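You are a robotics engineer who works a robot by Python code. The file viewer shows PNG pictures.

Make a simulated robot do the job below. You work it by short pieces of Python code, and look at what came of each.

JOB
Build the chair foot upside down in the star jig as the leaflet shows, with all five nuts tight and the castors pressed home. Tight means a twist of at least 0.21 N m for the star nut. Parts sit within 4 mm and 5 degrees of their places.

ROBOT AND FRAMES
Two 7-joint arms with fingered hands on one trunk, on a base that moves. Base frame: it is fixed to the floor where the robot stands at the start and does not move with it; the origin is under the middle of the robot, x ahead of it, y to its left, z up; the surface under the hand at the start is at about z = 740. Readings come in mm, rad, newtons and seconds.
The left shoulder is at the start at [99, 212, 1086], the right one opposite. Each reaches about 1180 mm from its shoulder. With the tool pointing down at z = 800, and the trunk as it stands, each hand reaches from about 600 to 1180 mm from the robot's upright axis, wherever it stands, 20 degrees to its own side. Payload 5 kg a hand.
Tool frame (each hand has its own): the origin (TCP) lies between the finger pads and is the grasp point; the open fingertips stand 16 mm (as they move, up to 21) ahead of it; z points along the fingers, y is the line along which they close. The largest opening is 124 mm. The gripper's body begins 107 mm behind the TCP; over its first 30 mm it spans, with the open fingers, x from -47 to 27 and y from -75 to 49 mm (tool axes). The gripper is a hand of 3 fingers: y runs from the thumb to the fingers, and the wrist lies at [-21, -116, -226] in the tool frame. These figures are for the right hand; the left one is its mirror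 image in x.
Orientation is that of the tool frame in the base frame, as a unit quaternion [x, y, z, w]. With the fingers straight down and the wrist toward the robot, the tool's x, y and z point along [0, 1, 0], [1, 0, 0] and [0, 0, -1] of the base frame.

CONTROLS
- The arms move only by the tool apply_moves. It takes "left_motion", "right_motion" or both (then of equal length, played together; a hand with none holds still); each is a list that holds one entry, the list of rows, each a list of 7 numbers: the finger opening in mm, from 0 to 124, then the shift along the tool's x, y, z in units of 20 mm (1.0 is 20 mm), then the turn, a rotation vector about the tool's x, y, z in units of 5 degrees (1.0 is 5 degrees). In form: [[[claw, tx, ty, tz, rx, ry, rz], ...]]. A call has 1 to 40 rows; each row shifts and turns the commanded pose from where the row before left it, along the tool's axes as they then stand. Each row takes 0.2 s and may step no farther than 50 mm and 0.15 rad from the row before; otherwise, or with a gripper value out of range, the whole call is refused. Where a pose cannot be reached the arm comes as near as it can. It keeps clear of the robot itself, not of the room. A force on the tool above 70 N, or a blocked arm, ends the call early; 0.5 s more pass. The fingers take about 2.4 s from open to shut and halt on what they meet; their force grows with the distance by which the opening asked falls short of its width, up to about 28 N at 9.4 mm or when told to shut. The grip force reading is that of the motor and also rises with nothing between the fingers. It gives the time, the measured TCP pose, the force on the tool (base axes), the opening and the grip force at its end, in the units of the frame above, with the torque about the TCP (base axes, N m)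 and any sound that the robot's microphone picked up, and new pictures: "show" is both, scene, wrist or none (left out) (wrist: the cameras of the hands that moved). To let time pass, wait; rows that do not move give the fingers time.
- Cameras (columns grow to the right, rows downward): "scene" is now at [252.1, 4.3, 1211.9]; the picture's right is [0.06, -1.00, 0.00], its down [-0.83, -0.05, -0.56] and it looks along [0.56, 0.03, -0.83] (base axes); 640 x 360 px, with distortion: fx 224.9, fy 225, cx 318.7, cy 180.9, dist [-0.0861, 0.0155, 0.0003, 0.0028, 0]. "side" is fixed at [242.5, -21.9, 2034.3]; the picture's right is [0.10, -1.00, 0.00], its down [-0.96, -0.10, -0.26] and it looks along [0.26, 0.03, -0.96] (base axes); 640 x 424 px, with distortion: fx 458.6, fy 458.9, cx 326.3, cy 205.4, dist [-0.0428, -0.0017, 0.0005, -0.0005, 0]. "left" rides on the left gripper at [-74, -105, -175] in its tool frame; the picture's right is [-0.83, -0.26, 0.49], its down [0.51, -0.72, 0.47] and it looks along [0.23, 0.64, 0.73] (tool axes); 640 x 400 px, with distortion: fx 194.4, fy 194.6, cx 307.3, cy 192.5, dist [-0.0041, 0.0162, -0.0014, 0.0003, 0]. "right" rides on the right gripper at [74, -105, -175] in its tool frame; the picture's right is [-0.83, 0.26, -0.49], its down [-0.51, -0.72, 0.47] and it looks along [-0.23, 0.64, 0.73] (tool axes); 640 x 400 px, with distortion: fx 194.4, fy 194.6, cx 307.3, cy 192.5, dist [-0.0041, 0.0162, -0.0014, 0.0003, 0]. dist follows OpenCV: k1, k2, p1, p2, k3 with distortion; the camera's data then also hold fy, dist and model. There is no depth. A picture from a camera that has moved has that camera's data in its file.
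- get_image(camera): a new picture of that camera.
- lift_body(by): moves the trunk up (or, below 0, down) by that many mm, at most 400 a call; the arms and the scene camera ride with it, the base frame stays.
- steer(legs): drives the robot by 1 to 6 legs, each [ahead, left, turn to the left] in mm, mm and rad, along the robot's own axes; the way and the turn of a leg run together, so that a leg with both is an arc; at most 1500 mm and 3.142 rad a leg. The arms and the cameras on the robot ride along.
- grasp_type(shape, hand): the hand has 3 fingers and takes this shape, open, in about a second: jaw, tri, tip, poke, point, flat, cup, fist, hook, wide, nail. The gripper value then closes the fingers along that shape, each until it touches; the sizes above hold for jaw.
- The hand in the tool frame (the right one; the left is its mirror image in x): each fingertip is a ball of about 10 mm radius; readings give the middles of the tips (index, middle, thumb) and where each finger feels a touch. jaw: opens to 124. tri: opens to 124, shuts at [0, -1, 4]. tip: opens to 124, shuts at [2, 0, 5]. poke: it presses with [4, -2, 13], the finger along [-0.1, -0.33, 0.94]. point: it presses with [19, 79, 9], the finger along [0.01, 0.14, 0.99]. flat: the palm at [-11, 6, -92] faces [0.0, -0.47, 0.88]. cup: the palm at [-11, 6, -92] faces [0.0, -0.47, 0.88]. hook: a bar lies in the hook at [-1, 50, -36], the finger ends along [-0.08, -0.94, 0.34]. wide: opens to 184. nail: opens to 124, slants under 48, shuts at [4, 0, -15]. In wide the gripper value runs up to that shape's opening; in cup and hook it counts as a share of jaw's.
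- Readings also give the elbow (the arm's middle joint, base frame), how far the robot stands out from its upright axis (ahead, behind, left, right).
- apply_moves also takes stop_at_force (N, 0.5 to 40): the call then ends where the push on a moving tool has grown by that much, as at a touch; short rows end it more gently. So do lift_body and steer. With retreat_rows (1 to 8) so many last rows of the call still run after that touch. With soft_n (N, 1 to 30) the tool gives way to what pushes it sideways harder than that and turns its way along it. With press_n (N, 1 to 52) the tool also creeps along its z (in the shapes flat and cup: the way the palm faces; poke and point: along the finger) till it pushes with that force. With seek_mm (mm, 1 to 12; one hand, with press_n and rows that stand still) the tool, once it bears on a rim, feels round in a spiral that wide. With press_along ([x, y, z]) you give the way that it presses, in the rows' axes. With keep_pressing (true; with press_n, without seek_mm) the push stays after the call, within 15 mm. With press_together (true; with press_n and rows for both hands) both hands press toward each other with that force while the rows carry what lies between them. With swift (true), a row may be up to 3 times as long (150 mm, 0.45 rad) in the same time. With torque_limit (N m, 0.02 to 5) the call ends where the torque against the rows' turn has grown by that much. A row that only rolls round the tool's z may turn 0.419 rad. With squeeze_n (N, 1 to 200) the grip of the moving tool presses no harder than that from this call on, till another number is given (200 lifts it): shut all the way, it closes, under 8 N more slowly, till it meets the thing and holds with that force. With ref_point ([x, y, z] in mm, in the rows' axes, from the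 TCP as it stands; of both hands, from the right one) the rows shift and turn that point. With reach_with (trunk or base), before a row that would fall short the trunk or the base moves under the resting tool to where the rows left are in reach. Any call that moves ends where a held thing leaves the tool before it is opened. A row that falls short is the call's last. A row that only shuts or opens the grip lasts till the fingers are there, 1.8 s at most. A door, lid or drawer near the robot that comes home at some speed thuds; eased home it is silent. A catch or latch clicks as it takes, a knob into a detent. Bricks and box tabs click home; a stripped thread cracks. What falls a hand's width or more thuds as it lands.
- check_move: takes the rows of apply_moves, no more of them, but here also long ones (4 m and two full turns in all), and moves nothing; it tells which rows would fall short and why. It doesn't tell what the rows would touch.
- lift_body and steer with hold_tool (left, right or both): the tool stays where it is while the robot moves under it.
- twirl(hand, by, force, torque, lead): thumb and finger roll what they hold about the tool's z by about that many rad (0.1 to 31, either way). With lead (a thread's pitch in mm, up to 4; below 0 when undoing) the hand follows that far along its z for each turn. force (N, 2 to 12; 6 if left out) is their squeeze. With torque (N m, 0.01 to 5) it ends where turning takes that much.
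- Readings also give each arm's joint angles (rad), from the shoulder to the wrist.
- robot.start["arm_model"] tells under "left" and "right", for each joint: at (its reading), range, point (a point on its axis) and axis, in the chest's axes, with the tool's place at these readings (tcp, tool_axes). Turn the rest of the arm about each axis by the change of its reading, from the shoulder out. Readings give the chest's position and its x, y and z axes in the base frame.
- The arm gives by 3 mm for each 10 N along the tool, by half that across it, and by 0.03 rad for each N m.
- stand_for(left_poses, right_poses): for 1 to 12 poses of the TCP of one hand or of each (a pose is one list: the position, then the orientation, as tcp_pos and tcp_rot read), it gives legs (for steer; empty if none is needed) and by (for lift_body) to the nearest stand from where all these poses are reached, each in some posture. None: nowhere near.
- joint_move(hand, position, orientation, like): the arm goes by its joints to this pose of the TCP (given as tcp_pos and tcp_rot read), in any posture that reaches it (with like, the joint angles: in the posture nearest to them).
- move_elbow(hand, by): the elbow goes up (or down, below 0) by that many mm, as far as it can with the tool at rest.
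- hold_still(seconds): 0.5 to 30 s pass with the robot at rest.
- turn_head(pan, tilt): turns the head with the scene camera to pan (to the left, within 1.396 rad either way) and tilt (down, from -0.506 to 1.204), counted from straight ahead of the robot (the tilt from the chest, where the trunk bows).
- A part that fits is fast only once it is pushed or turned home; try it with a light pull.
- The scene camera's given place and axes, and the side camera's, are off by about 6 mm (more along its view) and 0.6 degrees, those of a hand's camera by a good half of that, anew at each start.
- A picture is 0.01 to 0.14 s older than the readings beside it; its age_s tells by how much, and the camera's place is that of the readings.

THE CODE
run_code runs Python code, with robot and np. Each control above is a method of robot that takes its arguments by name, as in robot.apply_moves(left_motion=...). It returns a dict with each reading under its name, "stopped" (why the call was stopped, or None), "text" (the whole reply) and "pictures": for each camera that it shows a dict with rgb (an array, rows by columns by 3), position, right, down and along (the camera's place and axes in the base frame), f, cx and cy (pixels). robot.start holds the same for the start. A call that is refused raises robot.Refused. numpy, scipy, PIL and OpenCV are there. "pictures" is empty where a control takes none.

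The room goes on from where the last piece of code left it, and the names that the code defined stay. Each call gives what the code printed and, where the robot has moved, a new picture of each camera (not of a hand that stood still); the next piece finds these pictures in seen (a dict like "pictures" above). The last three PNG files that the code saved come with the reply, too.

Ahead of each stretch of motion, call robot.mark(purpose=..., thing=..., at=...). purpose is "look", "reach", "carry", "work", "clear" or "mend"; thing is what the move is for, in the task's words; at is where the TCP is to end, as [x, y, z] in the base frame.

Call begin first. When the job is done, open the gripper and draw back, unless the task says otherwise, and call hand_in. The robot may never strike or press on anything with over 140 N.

Request:
begin()

```text
The code runs in /workdir/runs/start0.
t: 0.0
left_tcp_pos: [487.8, 514.2, 976.8]
left_tcp_rot: [0.707, 0.707, -0.001, 0.0]
left_wrist_force: [0.0, 0.0, 0.2]
left_torque: [0.03, 0.01, 0.03]
left_finger_gap: 123.6
left_grip_force: 0.0
left_shape: jaw
left_fingertips: [[-9.4, 70.7, 4.3], [16.1, 71.1, 4.8], [-0.6, -71.8, 2.0]]
left_joint angles: [0.374, 1.11, 0.918, 2.306, 1.337, -1.73, 0.351]
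left_elbow: [73.3, 651.1, 902.5]
right_tcp_pos: [744.4, -101.4, 990.8]
right_tcp_rot: [0.707, 0.707, 0.0, 0.0]
right_wrist_force: [0.6, 1.0, -0.2]
right_torque: [-0.01, -0.04, -0.01]
right_finger_gap: 123.4
right_grip_force: 0.0
right_shape: jaw
right_fingertips: [[9.1, 70.9, 3.8], [-16.2, 72.1, 4.9], [-0.3, -71.7, 2.1]]
right_joint angles: [1.721, 0.485, -0.642, 2.014, 0.717, -2.011, 0.85]
right_elbow: [498.5, -415.2, 910.2]
trunk travel left (down, up): [-275.0, 288.0]
robot x, y, heading: [-2.8, -2.3, 0.001]
stands out: [840.0, 297.0, 739.0, 507.0]
chest position: [82.9, 0.1, 1097.1]
chest axes: [[0.8074, 0.0, -0.59], [0.0, 1.0, 0.0], [0.59, 0.0, 0.8074]]
head pan, tilt: [0.058, 0.976]
at 0 s; pictures: scene, right, left, side
```

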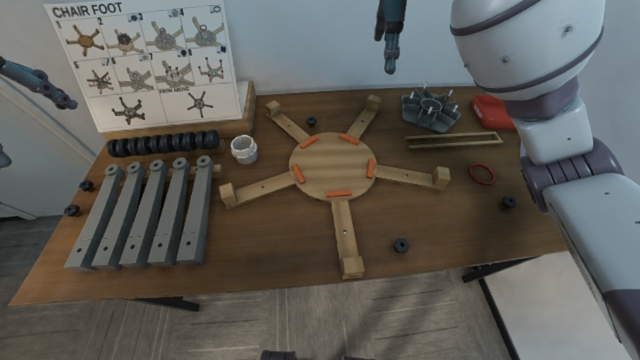

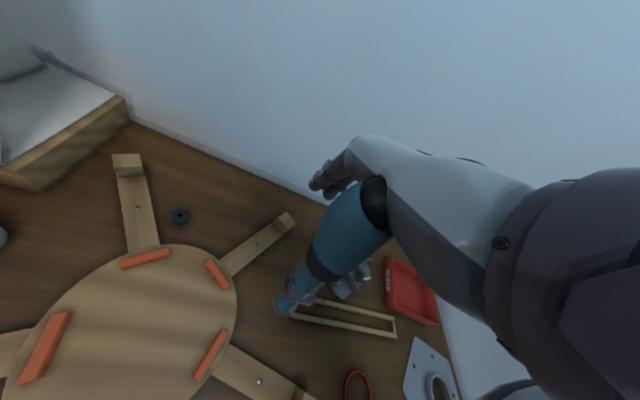

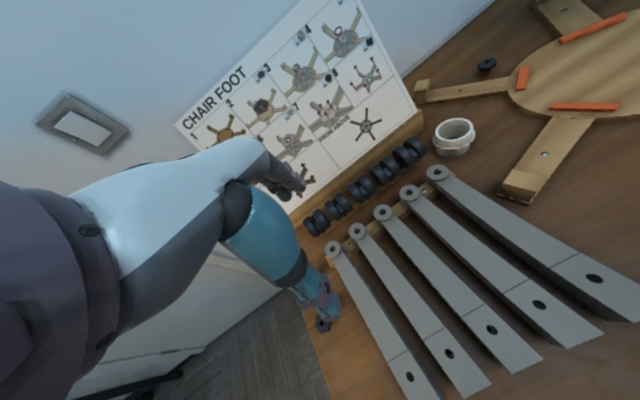

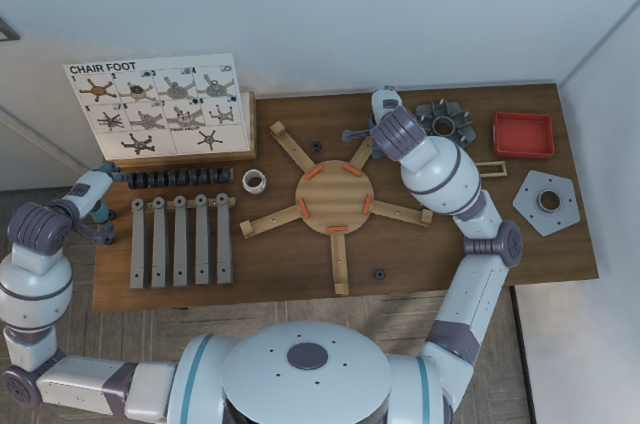

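```python
import cv2, os
from PIL import Image
print(robot.start.keys())
print(robot.start['pictures'].keys())
for k,v in robot.start['pictures'].items():
    print(k,{a:(b if a!='rgb' else b.shape) for a,b in v.items()})
def crop(img,x0,y0,x1,y1,s,name):
    c=img[y0:y1,x0:x1]
    c=cv2.resize(c,None,fx=s,fy=s,interpolation=cv2.INTER_CUBIC)
    Image.fromarray(c).save(name)
P=robot.start['pictures']
crop(P['scene']['rgb'],40,0,260,140,6,'a.png')
crop(P['side']['rgb'],55,45,265,170,6,'b.png')
crop(P['left']['rgb'],170,0,430,230,5,'c.png')
print(robot.start['arm_model'])
print([m for m in dir(robot) if not m.startswith('_')])
```

```text
dict_keys(['stopped', 'text', 't', 'left_tcp_pos', 'left_tcp_rot', 'left_wrist_force', 'left_torque', 'left_finger_gap', 'left_grip_force', 'left_shape', 'left_fingertips', 'left_joint angles', 'left_elbow', 'right_tcp_pos', 'right_tcp_rot', 'right_wrist_force', 'right_torque', 'right_finger_gap', 'right_grip_force', 'right_shape', 'right_fingertips', 'right_joint angles', 'right_elbow', 'trunk travel left (down, up)', 'robot x, y, heading', 'stands out', 'chest position', 'chest axes', 'head pan, tilt', 'pictures', 'arm_model'])
dict_keys(['scene', 'right', 'left', 'side'])
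scene {'position': array([ 252.1,    4.3, 1211.9]), 'right': array([ 0.0577, -0.9983,  0.    ]), 'down': array([-0.8271, -0.0478, -0.5601]), 'along': array([ 0.5591,  0.0323, -0.8284]), 'f': 224.9, 'cx': 318.7, 'cy': 180.9, 'fy': 225.0, 'dist': array([-0.0861,  0.0155,  0.0003,  0.0028,  0.    ]), 'model': 'radial', 'age_s': 0.029, 'rgb': (360, 640, 3)}
right {'position': array([ 640.5,  -29.9, 1165.7]), 'right': array([ 0.2612, -0.8304,  0.4922]), 'down': array([-0.7219, -0.5065, -0.4715]), 'along': array([ 0.6407, -0.2322, -0.7317]), 'f': 194.4, 'cx': 307.3, 'cy': 192.5, 'fy': 194.6, 'dist': array([-0.0041,  0.0162, -0.0014,  0.0003,  0.    ]), 'model': 'radial', 'age_s': 0.038, 'rgb': (400, 640, 3)}
left {'position': array([ 384.6,  442.7, 1152.2]), 'right': array([-0.2618, -0.8297, -0.4931]), 'down': array([-0.7209,  0.5077, -0.4717]), 'along': array([ 0.6417,  0.2319, -0.7311]), 'f': 194.4, 'cx': 307.3, 'cy': 192.5, 'fy': 194.6, 'dist': array([-0.0041,  0.0162, -0.0014,  0.0003,  0.    ]), 'model': 'radial', 'age_s': 0.024, 'rgb': (400, 640, 3)}
side {'position': array([ 242.5,  -21.9, 2034.3]), 'right': array([ 0.0989, -0.9951,  0.    ]), 'down': array([-0.9598, -0.0954, -0.2639]), 'along': array([ 0.2626,  0.0261, -0.9646]), 'f': 458.6, 'cx': 326.3, 'cy': 205.4, 'fy': 458.9, 'dist': array([-0.0428, -0.0017,  0.0005, -0.0005,  0.    ]), 'model': 'radial', 'age_s': 0.118, 'rgb': (424, 640, 3)}
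{'left': {'at': [0.37298, 1.10951, 0.91839, 2.30593, 1.33762, -1.72892, 0.35011], 'range': [[-1.15192, 2.96706], [-0.40143, 2.56563], [-2.56563, 2.56563], [0.03491, 2.51327], [-2.86234, 2.86234], [-2.00713, 2.00713], [-3.00197, 3.00197]], 'point': [[20.0, 127.9, 0.0], [20.0, 211.7, 0.0], [43.3, 340.2, -59.5], [108.6, 652.8, -166.6], [137.0, 637.4, -24.4], [172.5, 535.8, 256.0], [225.1, 535.7, 240.0]], 'axis': [[0.0, -1.0, 0.0], [0.9313, 0.0, 0.3643], [-0.1621, -0.8955, 0.4145], [0.9381, -0.2702, -0.2168], [-0.1183, 0.3383, -0.9336], [-0.1001, -0.9394, -0.3278], [-0.9569, 0.0007, 0.2903]], 'slides': [False, False, False, False, False, False, False], 'tcp': [399.0, 514.2, 142.1], 'tool_axes': [[0.0006, 1.0, -0.0004], [0.8077, -0.0003, 0.5896], [0.5896, -0.0007, -0.8077]]}, 'right': {'at': [1.72089, 0.4859, -0.64298, 2.01498, 0.7175, -2.0101, 0.8491], 'range': [[-1.15192, 2.96706], [-0.40143, 2.56563], [-2.56563, 2.56563], [0.03491, 2.51327], [-2.86234, 2.86234], [-2.00713, 2.00713], [-3.00197, 3.00197]], 'point': [[20.0, -128.0, 0.0], [20.0, -211.7, 0.0], [145.5, -278.8, 19.0], [443.9, -416.1, 93.2], [441.7, -327.1, 208.6], [371.5, -123.0, 417.5], [424.1, -123.0, 401.5]], 'axis': [[0.0, -1.0, 0.0], [0.1495, 0.0, -0.9888], [0.8743, -0.467, 0.1322], [-0.4592, -0.7077, 0.537], [-0.2337, 0.6794, 0.6955], [0.2175, -0.6607, 0.7185], [0.9571, 0.0, -0.2897]], 'slides': [False, False, False, False, False, False, False], 'tcp': [598.0, -101.7, 303.7], 'tool_axes': [[0.0, 1.0, 0.0001], [0.8074, -0.0001, 0.59], [0.59, 0.0001, -0.8074]]}}
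['Refused', 'start']
at 0 s; pictures: a.png, b.png, c.png
```

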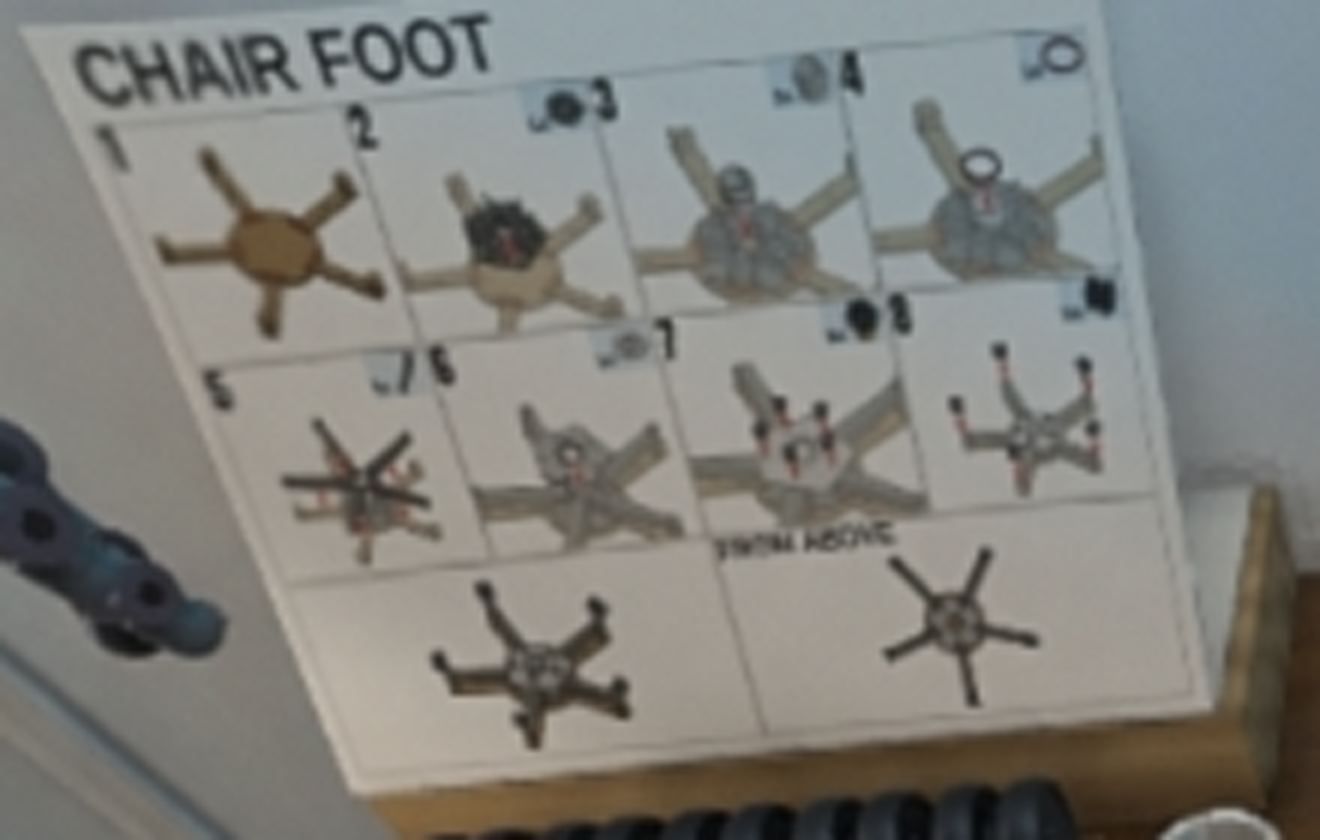

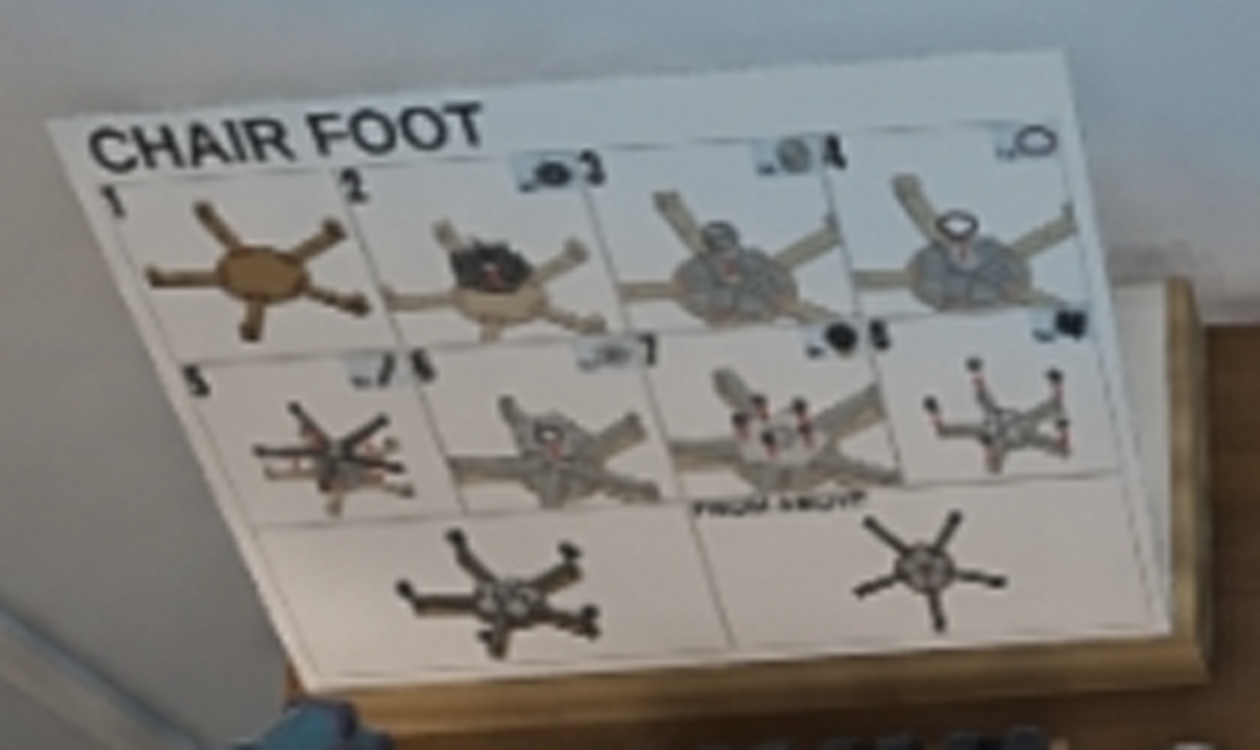

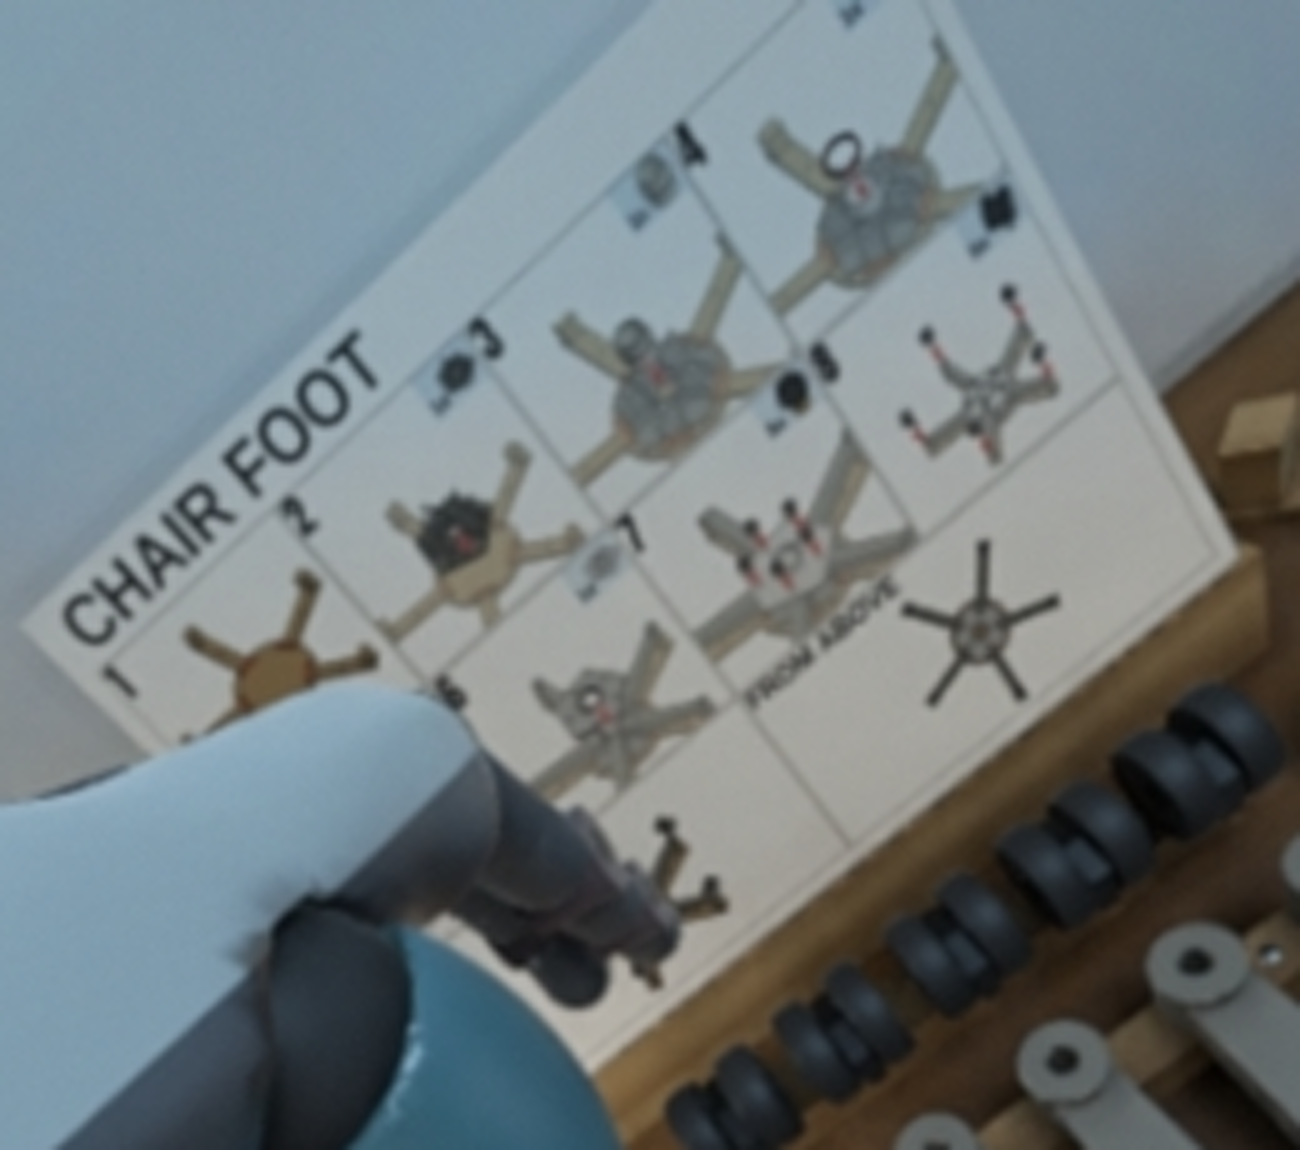

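```python
from scipy.spatial.transform import Rotation as Rot
def getpic(cam,n=1):
    acc=None
    for i in range(n):
        r=robot.get_image(camera=cam)
        p=r['pictures'][cam] if 'pictures' in r else r
        acc=p['rgb'].astype(np.float32) if acc is None else acc+p['rgb']
    q=dict(p); q['rgb']=np.clip(acc/n+.5,0,255).astype(np.uint8); q['f32']=acc/n
    return q
r=robot.get_image(camera='scene'); print(r.keys()); print(r['text'][:600])
S0={c:getpic(c,8) for c in ['scene','side','left','right']}
crop(S0['scene']['rgb'],380,60,600,230,6,'a.png')
crop(S0['side']['rgb'],400,80,610,260,6,'b.png')
crop(S0['scene']['rgb'],50,110,290,290,6,'c.png')
```

```text
dict_keys(['stopped', 'text', 'taken', 'pictures'])
taken
at 0 s; pictures: a.png, b.png, c.png
```

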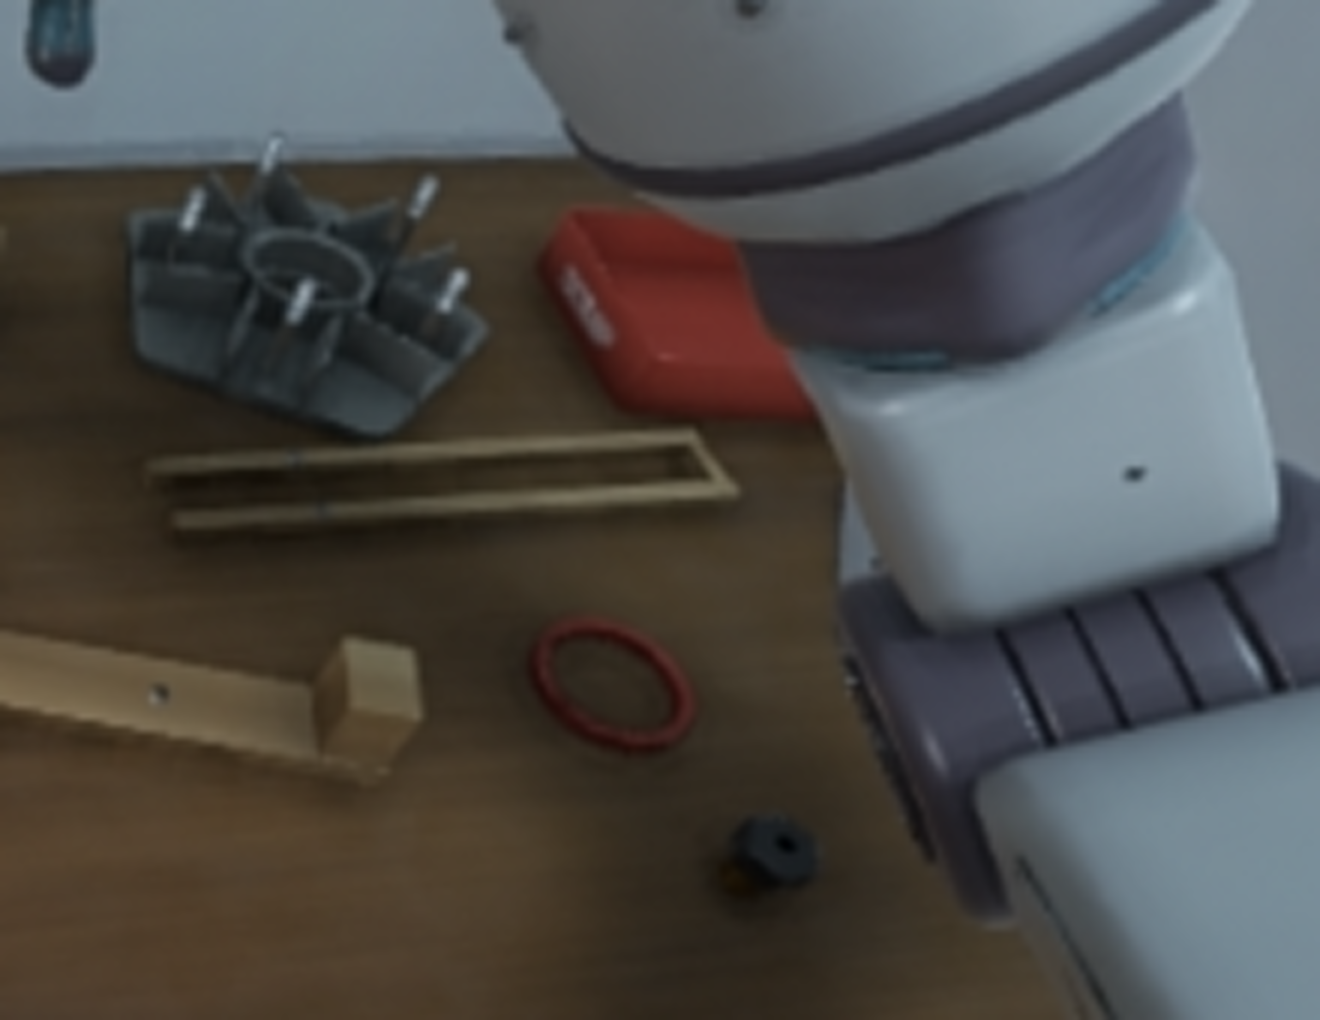

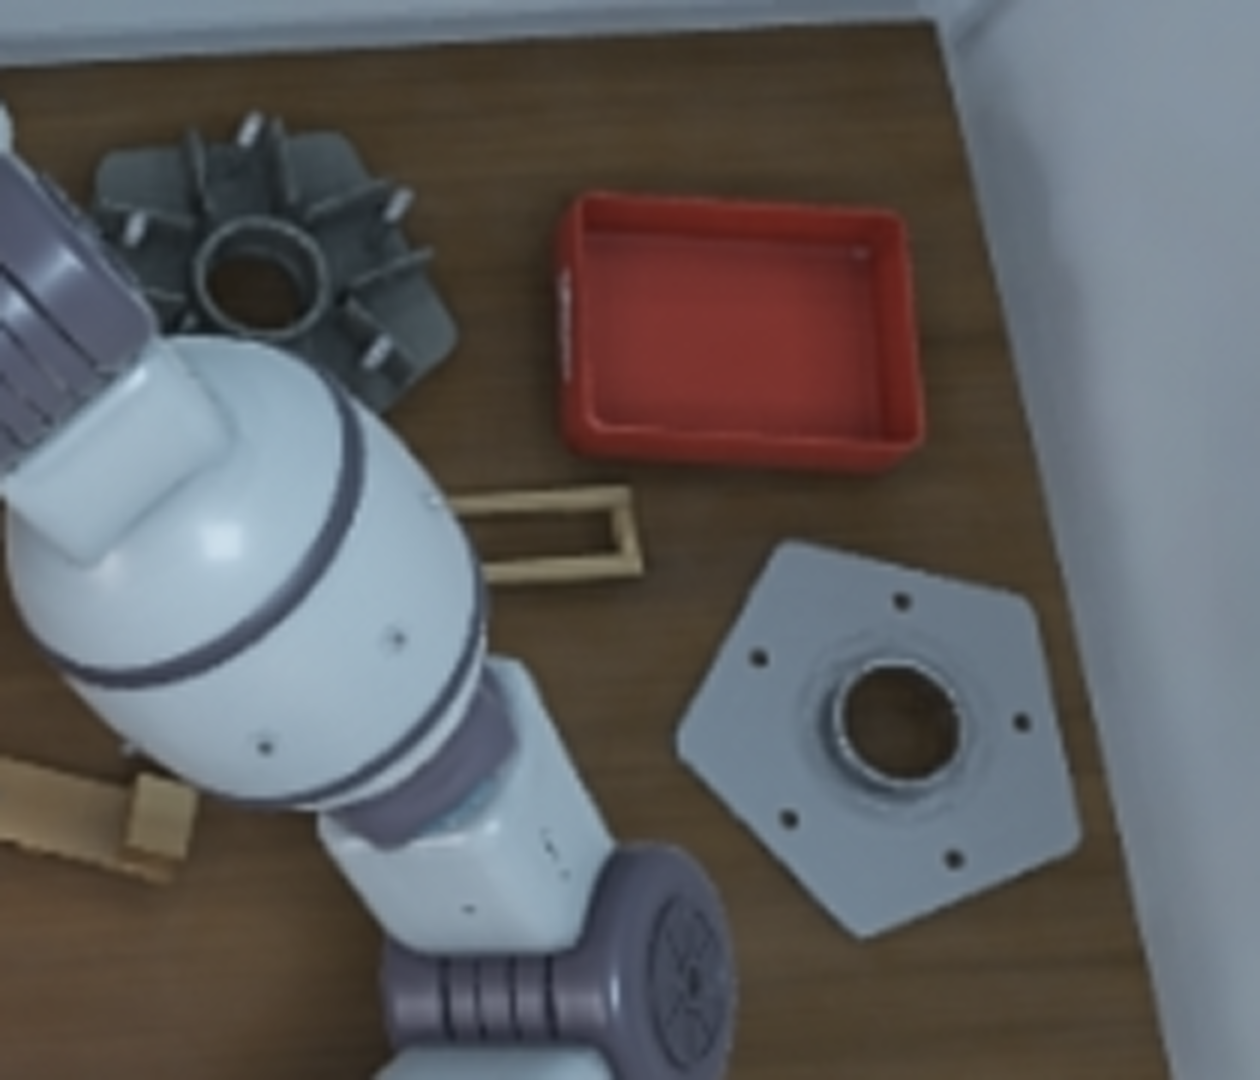

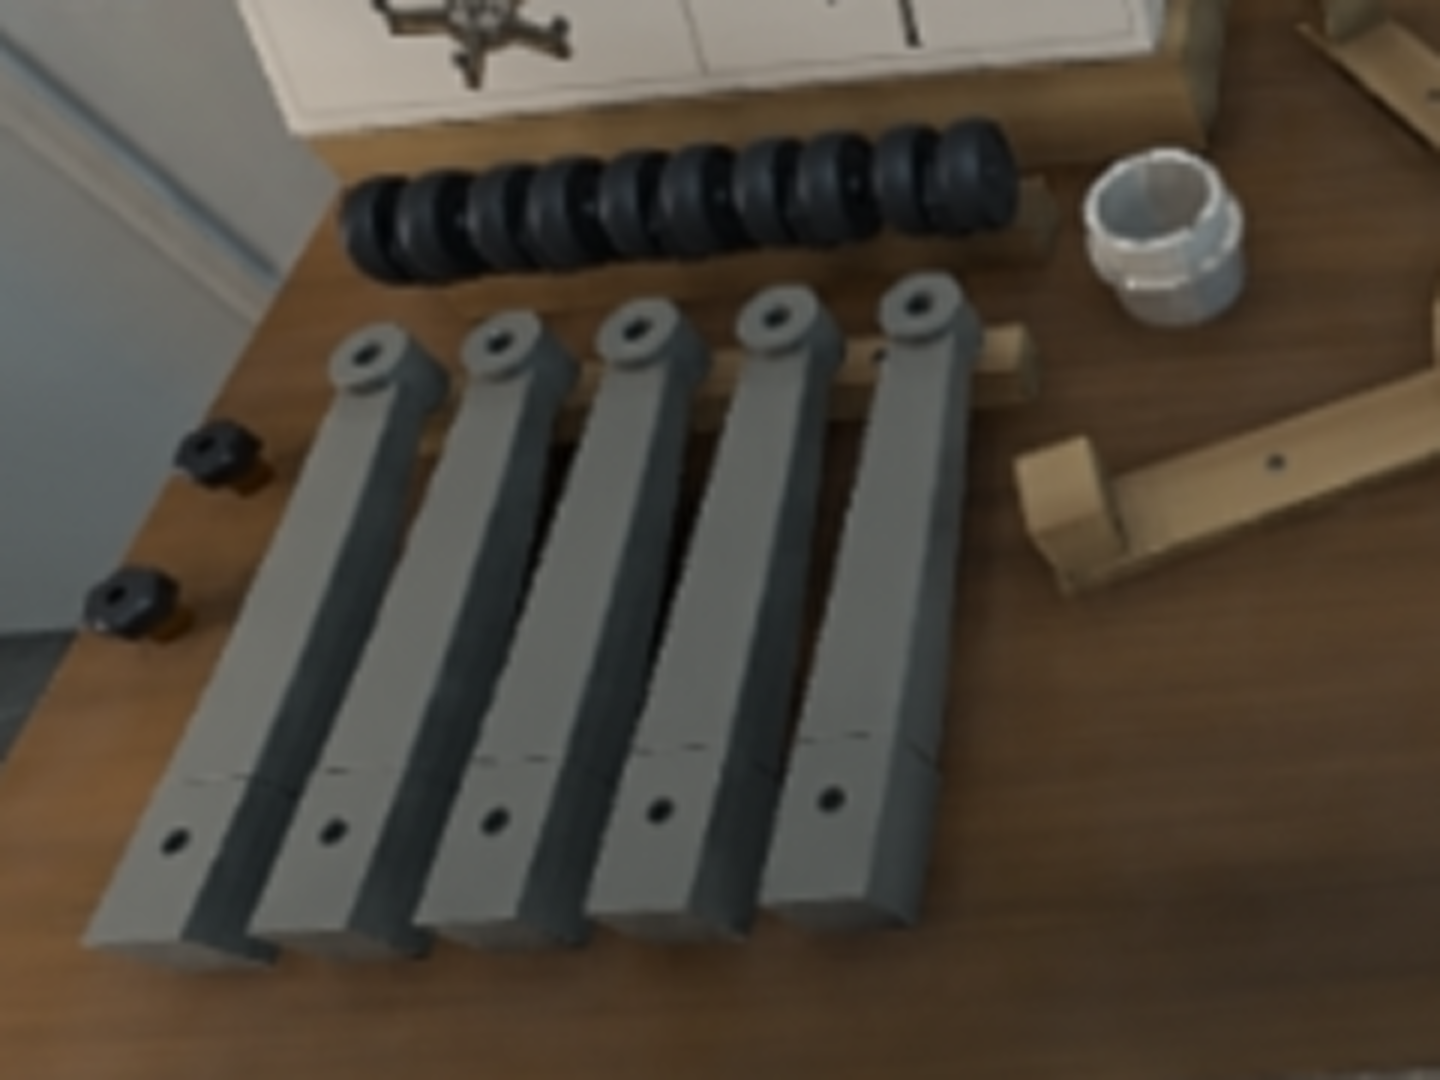

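```python
def K_of(p): return np.array([[p['f'],0,p['cx']],[0,p.get('fy',p['f']),p['cy']],[0,0,1.]])
def R_of(p):
    R=np.array([p['right'],p['down'],p['along']],float)
    u,s,vt=np.linalg.svd(R); return u@vt
def proj(p,X):
    X=np.asarray(X,float); sh=X.shape[:-1]; X=X.reshape(-1,3)
    c=(X-p['position'])@R_of(p).T
    z=np.where(c[:,2]>1e-3,c[:,2],np.nan)
    x=c[:,0]/z;y=c[:,1]/z
    k1,k2,p1,p2,k3=p['dist']; r2=x*x+y*y
    g=1+k1*r2+k2*r2**2+k3*r2**3
    xd=x*g+2*p1*x*y+p2*(r2+2*x*x); yd=y*g+p1*(r2+2*y*y)+2*p2*x*y
    return np.stack([p['f']*xd+p['cx'],p['fy']*yd+p['cy']],-1).reshape(sh+(2,))
def ray(p,uv):
    uv=np.asarray(uv,float).reshape(-1,2)
    xd=(uv[:,0]-p['cx'])/p['f']; yd=(uv[:,1]-p['cy'])/p['fy']
    x=xd.copy();y=yd.copy();k1,k2,p1,p2,k3=p['dist']
    for i in range(60):
        r2=x*x+y*y; g=1+k1*r2+k2*r2**2+k3*r2**3
        x=(xd-2*p1*x*y-p2*(r2+2*x*x))/g; y=(yd-p1*(r2+2*y*y)-2*p2*x*y)/g
    d=np.stack([x,y,np.ones_like(x)],-1)@R_of(p)
    return d/np.linalg.norm(d,axis=1,keepdims=True)
def bp(p,uv,z):
    d=ray(p,uv); t=(z-p['position'][2])/d[:,2]
    o=p['position']+d*t[:,None]
    return o[0] if np.ndim(uv)==1 else o
def tri(obs):
    A=np.zeros((3,3));b=np.zeros(3)
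    for p,uv in obs:
        d=ray(p,uv)[0]; M=np.eye(3)-np.outer(d,d); A+=M;b+=M@p['position']
    X=np.linalg.solve(A,b)
    return X,[np.round(proj(p,X)-np.array(uv),1) for p,uv in obs]
def ortho(p,xc,yc,z,hx,hy,s,grid=20,gain=1.0):
    # picture: up=+x, left=+y
    xs=xc+hx-(np.arange(int(2*hx*s))+.5)/s; ys=yc+hy-(np.arange(int(2*hy*s))+.5)/s
    X=np.stack(np.broadcast_arrays(xs[:,None],ys[None,:],z),-1)
    uv=np.nan_to_num(proj(p,X),nan=-10).astype(np.float32)
    im=cv2.remap(p.get('f32',p['rgb']).astype(np.float32),uv[...,0],uv[...,1],cv2.INTER_CUBIC)
    im=np.clip(im*gain,0,255).astype(np.uint8).copy()
    if grid:
        ov=im.copy()
        for x in np.arange(np.ceil((xc-hx)/grid)*grid,xc+hx,grid):
            r=int(round((xc+hx-x)*s-.5)); cv2.line(ov,(0,r),(im.shape[1],r),(0,255,255),1)
        for y in np.arange(np.ceil((yc-hy)/grid)*grid,yc+hy,grid):
            c=int(round((yc+hy-y)*s-.5)); cv2.line(ov,(c,0),(c,im.shape[0]),(0,255,255),1)
        im=cv2.addWeighted(ov,.25,im,.75,0)
        for x in np.arange(np.ceil((xc-hx)/grid)*grid,xc+hx,grid):
            r=int(round((xc+hx-x)*s-.5)); cv2.putText(im,'%d'%x,(2,r-2),0,.4,(255,255,0),1)
        for y in np.arange(np.ceil((yc-hy)/grid)*grid,yc+hy,grid):
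            c=int(round((yc+hy-y)*s-.5)); cv2.putText(im,'%d'%y,(c+2,12),0,.4,(255,255,0),1)
    return im
def save(im,n): Image.fromarray(im).save(n)
def zoom(p,x0,y0,x1,y1,s,gain=1.0,step=10,gamma=1.0):
    src=p.get('f32',p['rgb']).astype(np.float32)
    us=x0+(np.arange(int((x1-x0)*s)))/s; vs=y0+np.arange(int((y1-y0)*s))/s
    U,V=np.meshgrid(us,vs)
    im=cv2.remap(src,U.astype(np.float32),V.astype(np.float32),cv2.INTER_CUBIC)
    im=(255*np.clip(im*gain/255,0,1)**gamma).astype(np.uint8).copy()
    if step:
        for u in range(int(np.ceil(x0/step)*step),int(x1),step):
            c=int((u-x0)*s); cv2.line(im,(c,0),(c,6),(255,255,0),1); cv2.putText(im,str(u),(c+2,16),0,.38,(255,255,0),1)
        for v in range(int(np.ceil(y0/step)*step),int(y1),step):
            c=int((v-y0)*s); cv2.line(im,(0,c),(6,c),(255,255,0),1); cv2.putText(im,str(v),(8,c+4),0,.38,(255,255,0),1)
    return im
save(ortho(S0['side'],600,-20,740,330,740,1.05,50,1.3),'a.png')
save(ortho(S0['scene'],600,-20,740,330,740,1.05,50,1.5),'b.png')
save(zoom(S0['left'],170,0,430,230,5.5,1.3),'c.png')
```

```text
at 0 s; pictures: a.png, b.png, c.png
```

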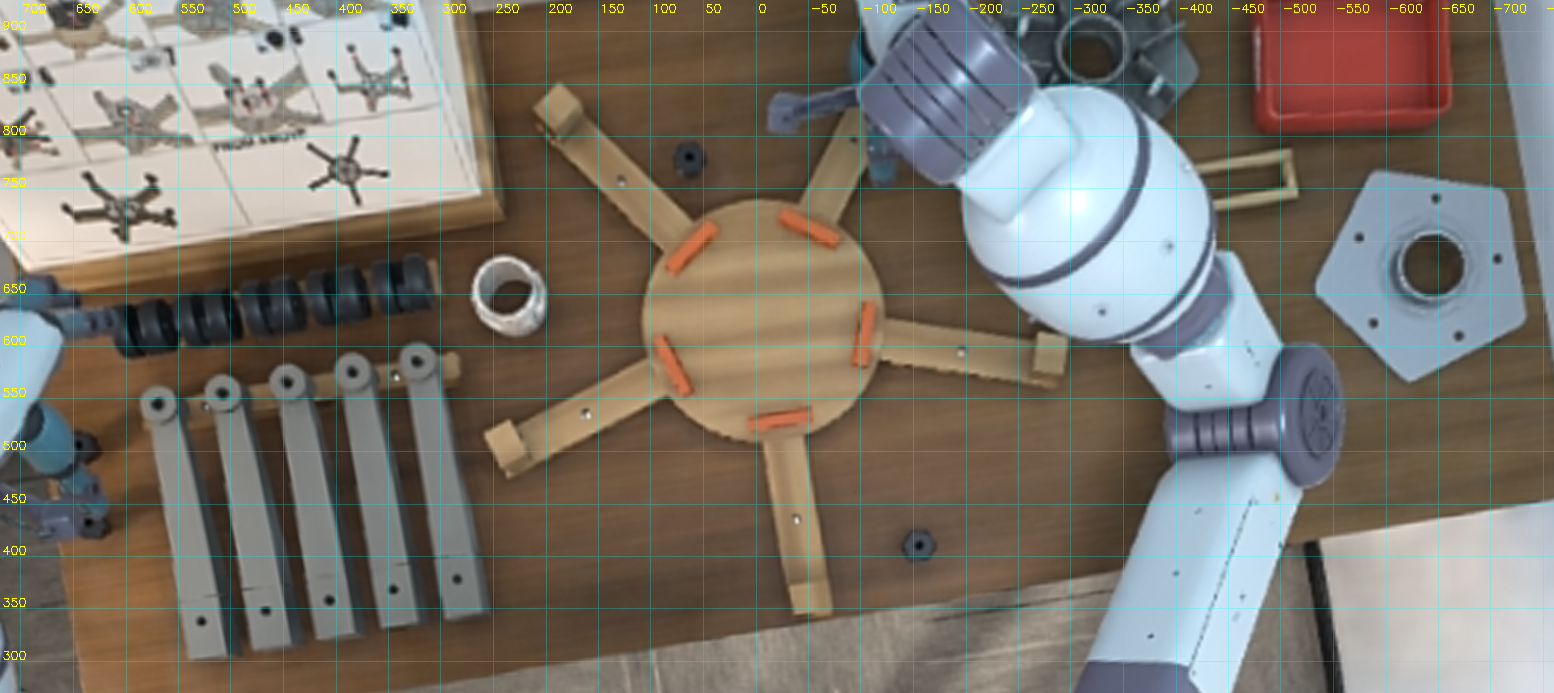

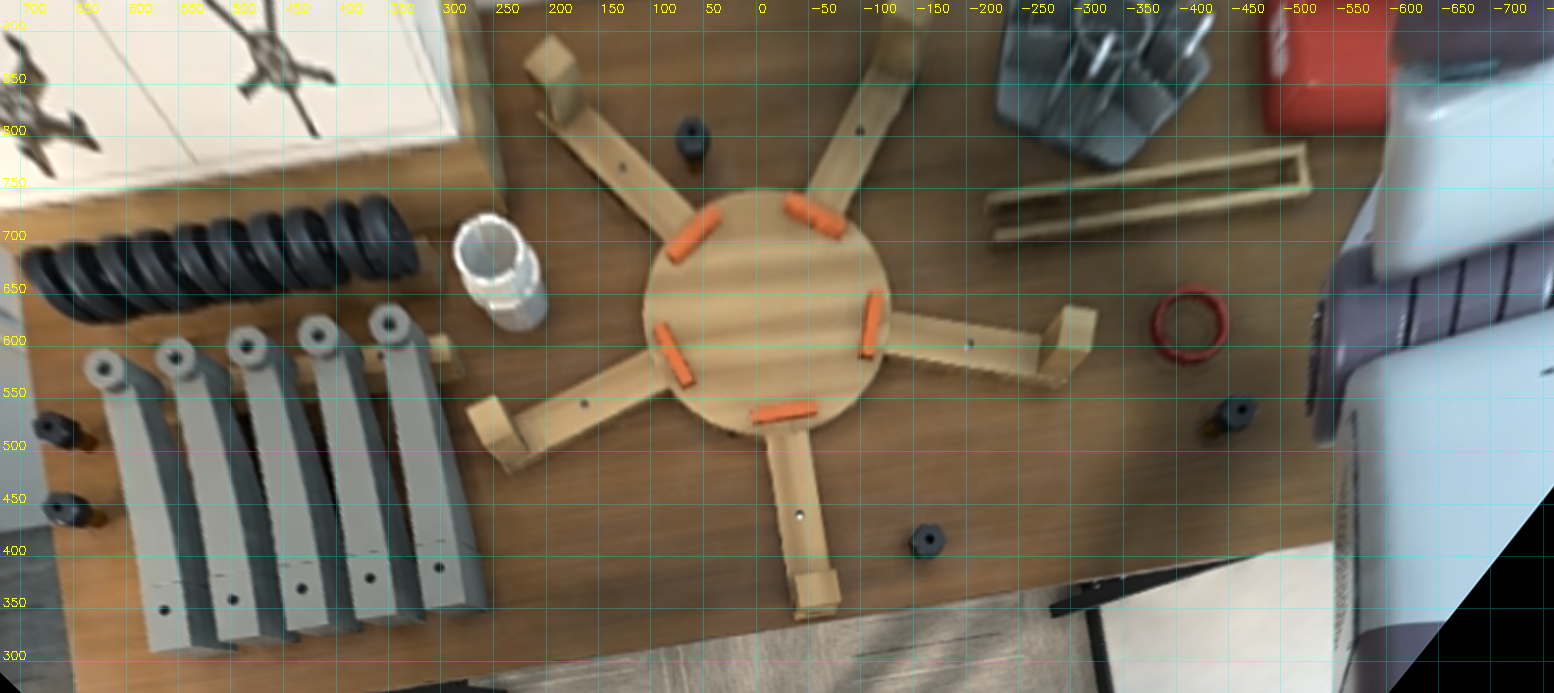

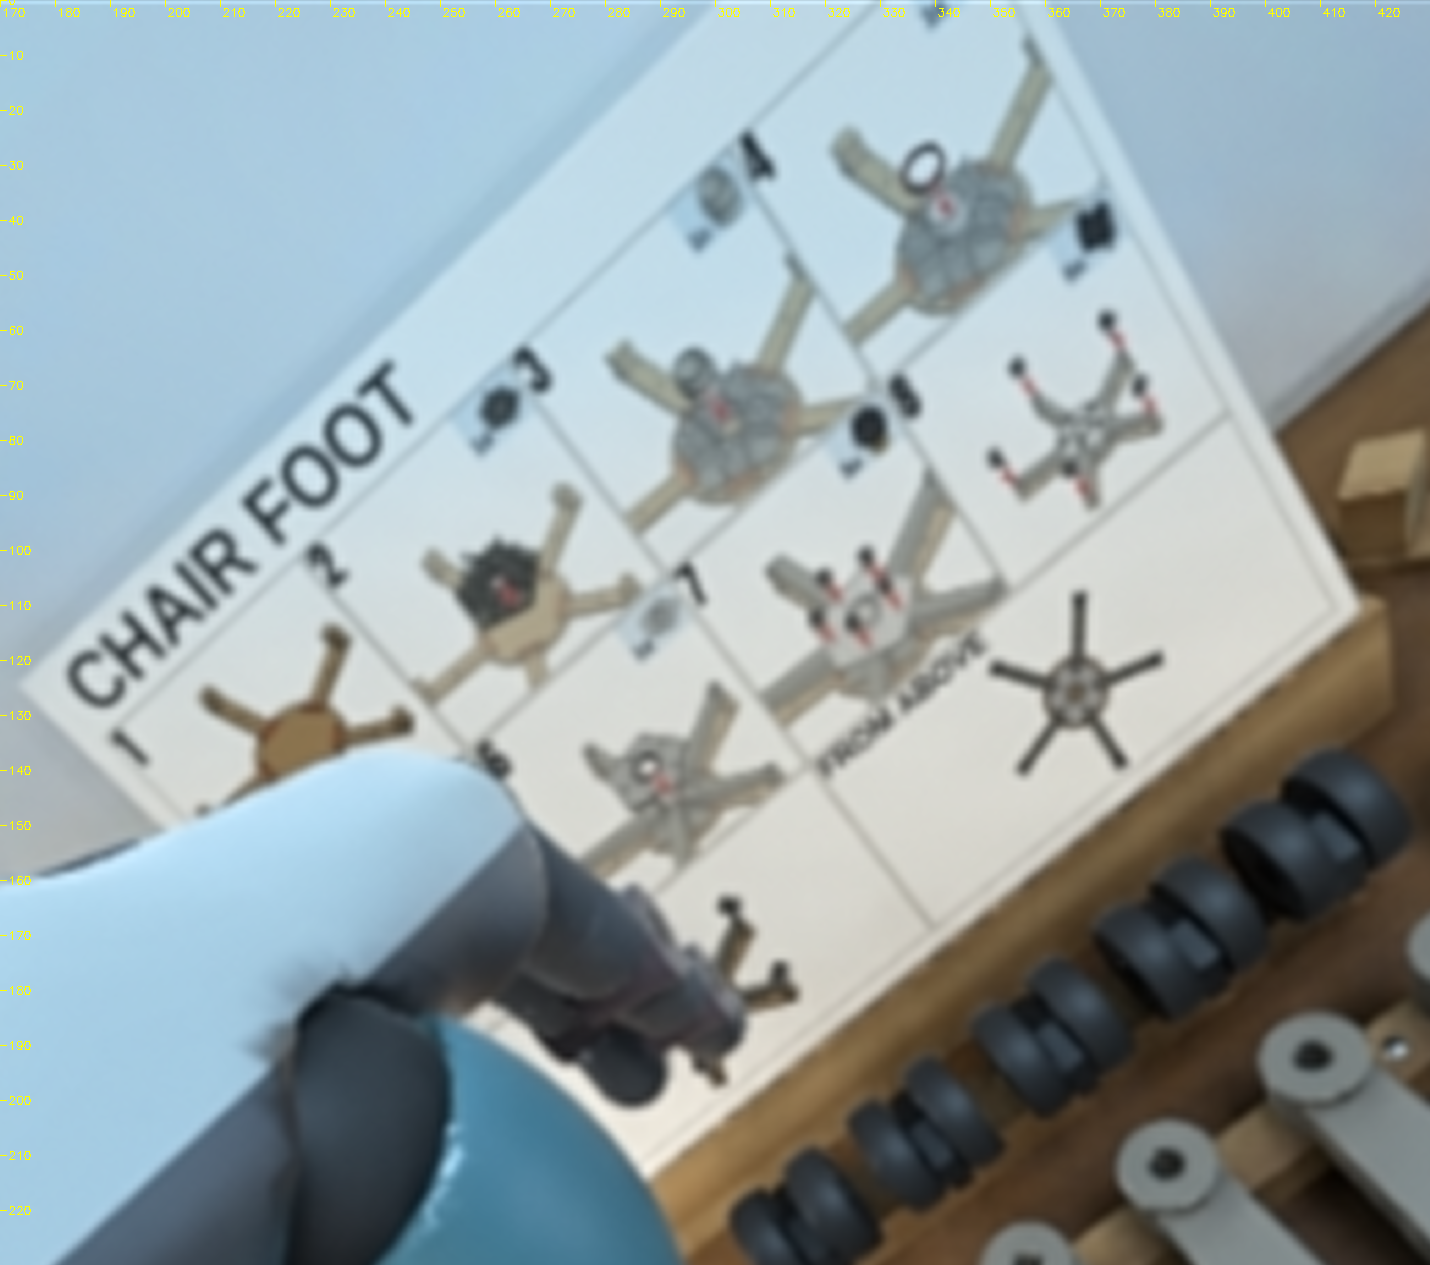

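```python
save(zoom(S0['scene'],210,80,470,290,6,1.5),'a.png')
save(zoom(S0['side'],230,110,450,305,6.5,1.3),'b.png')
save(zoom(S0['right'],0,130,470,400,3.4,1.6,20),'c.png')
```

```text
at 0 s; pictures: a.png, b.png, c.png
```

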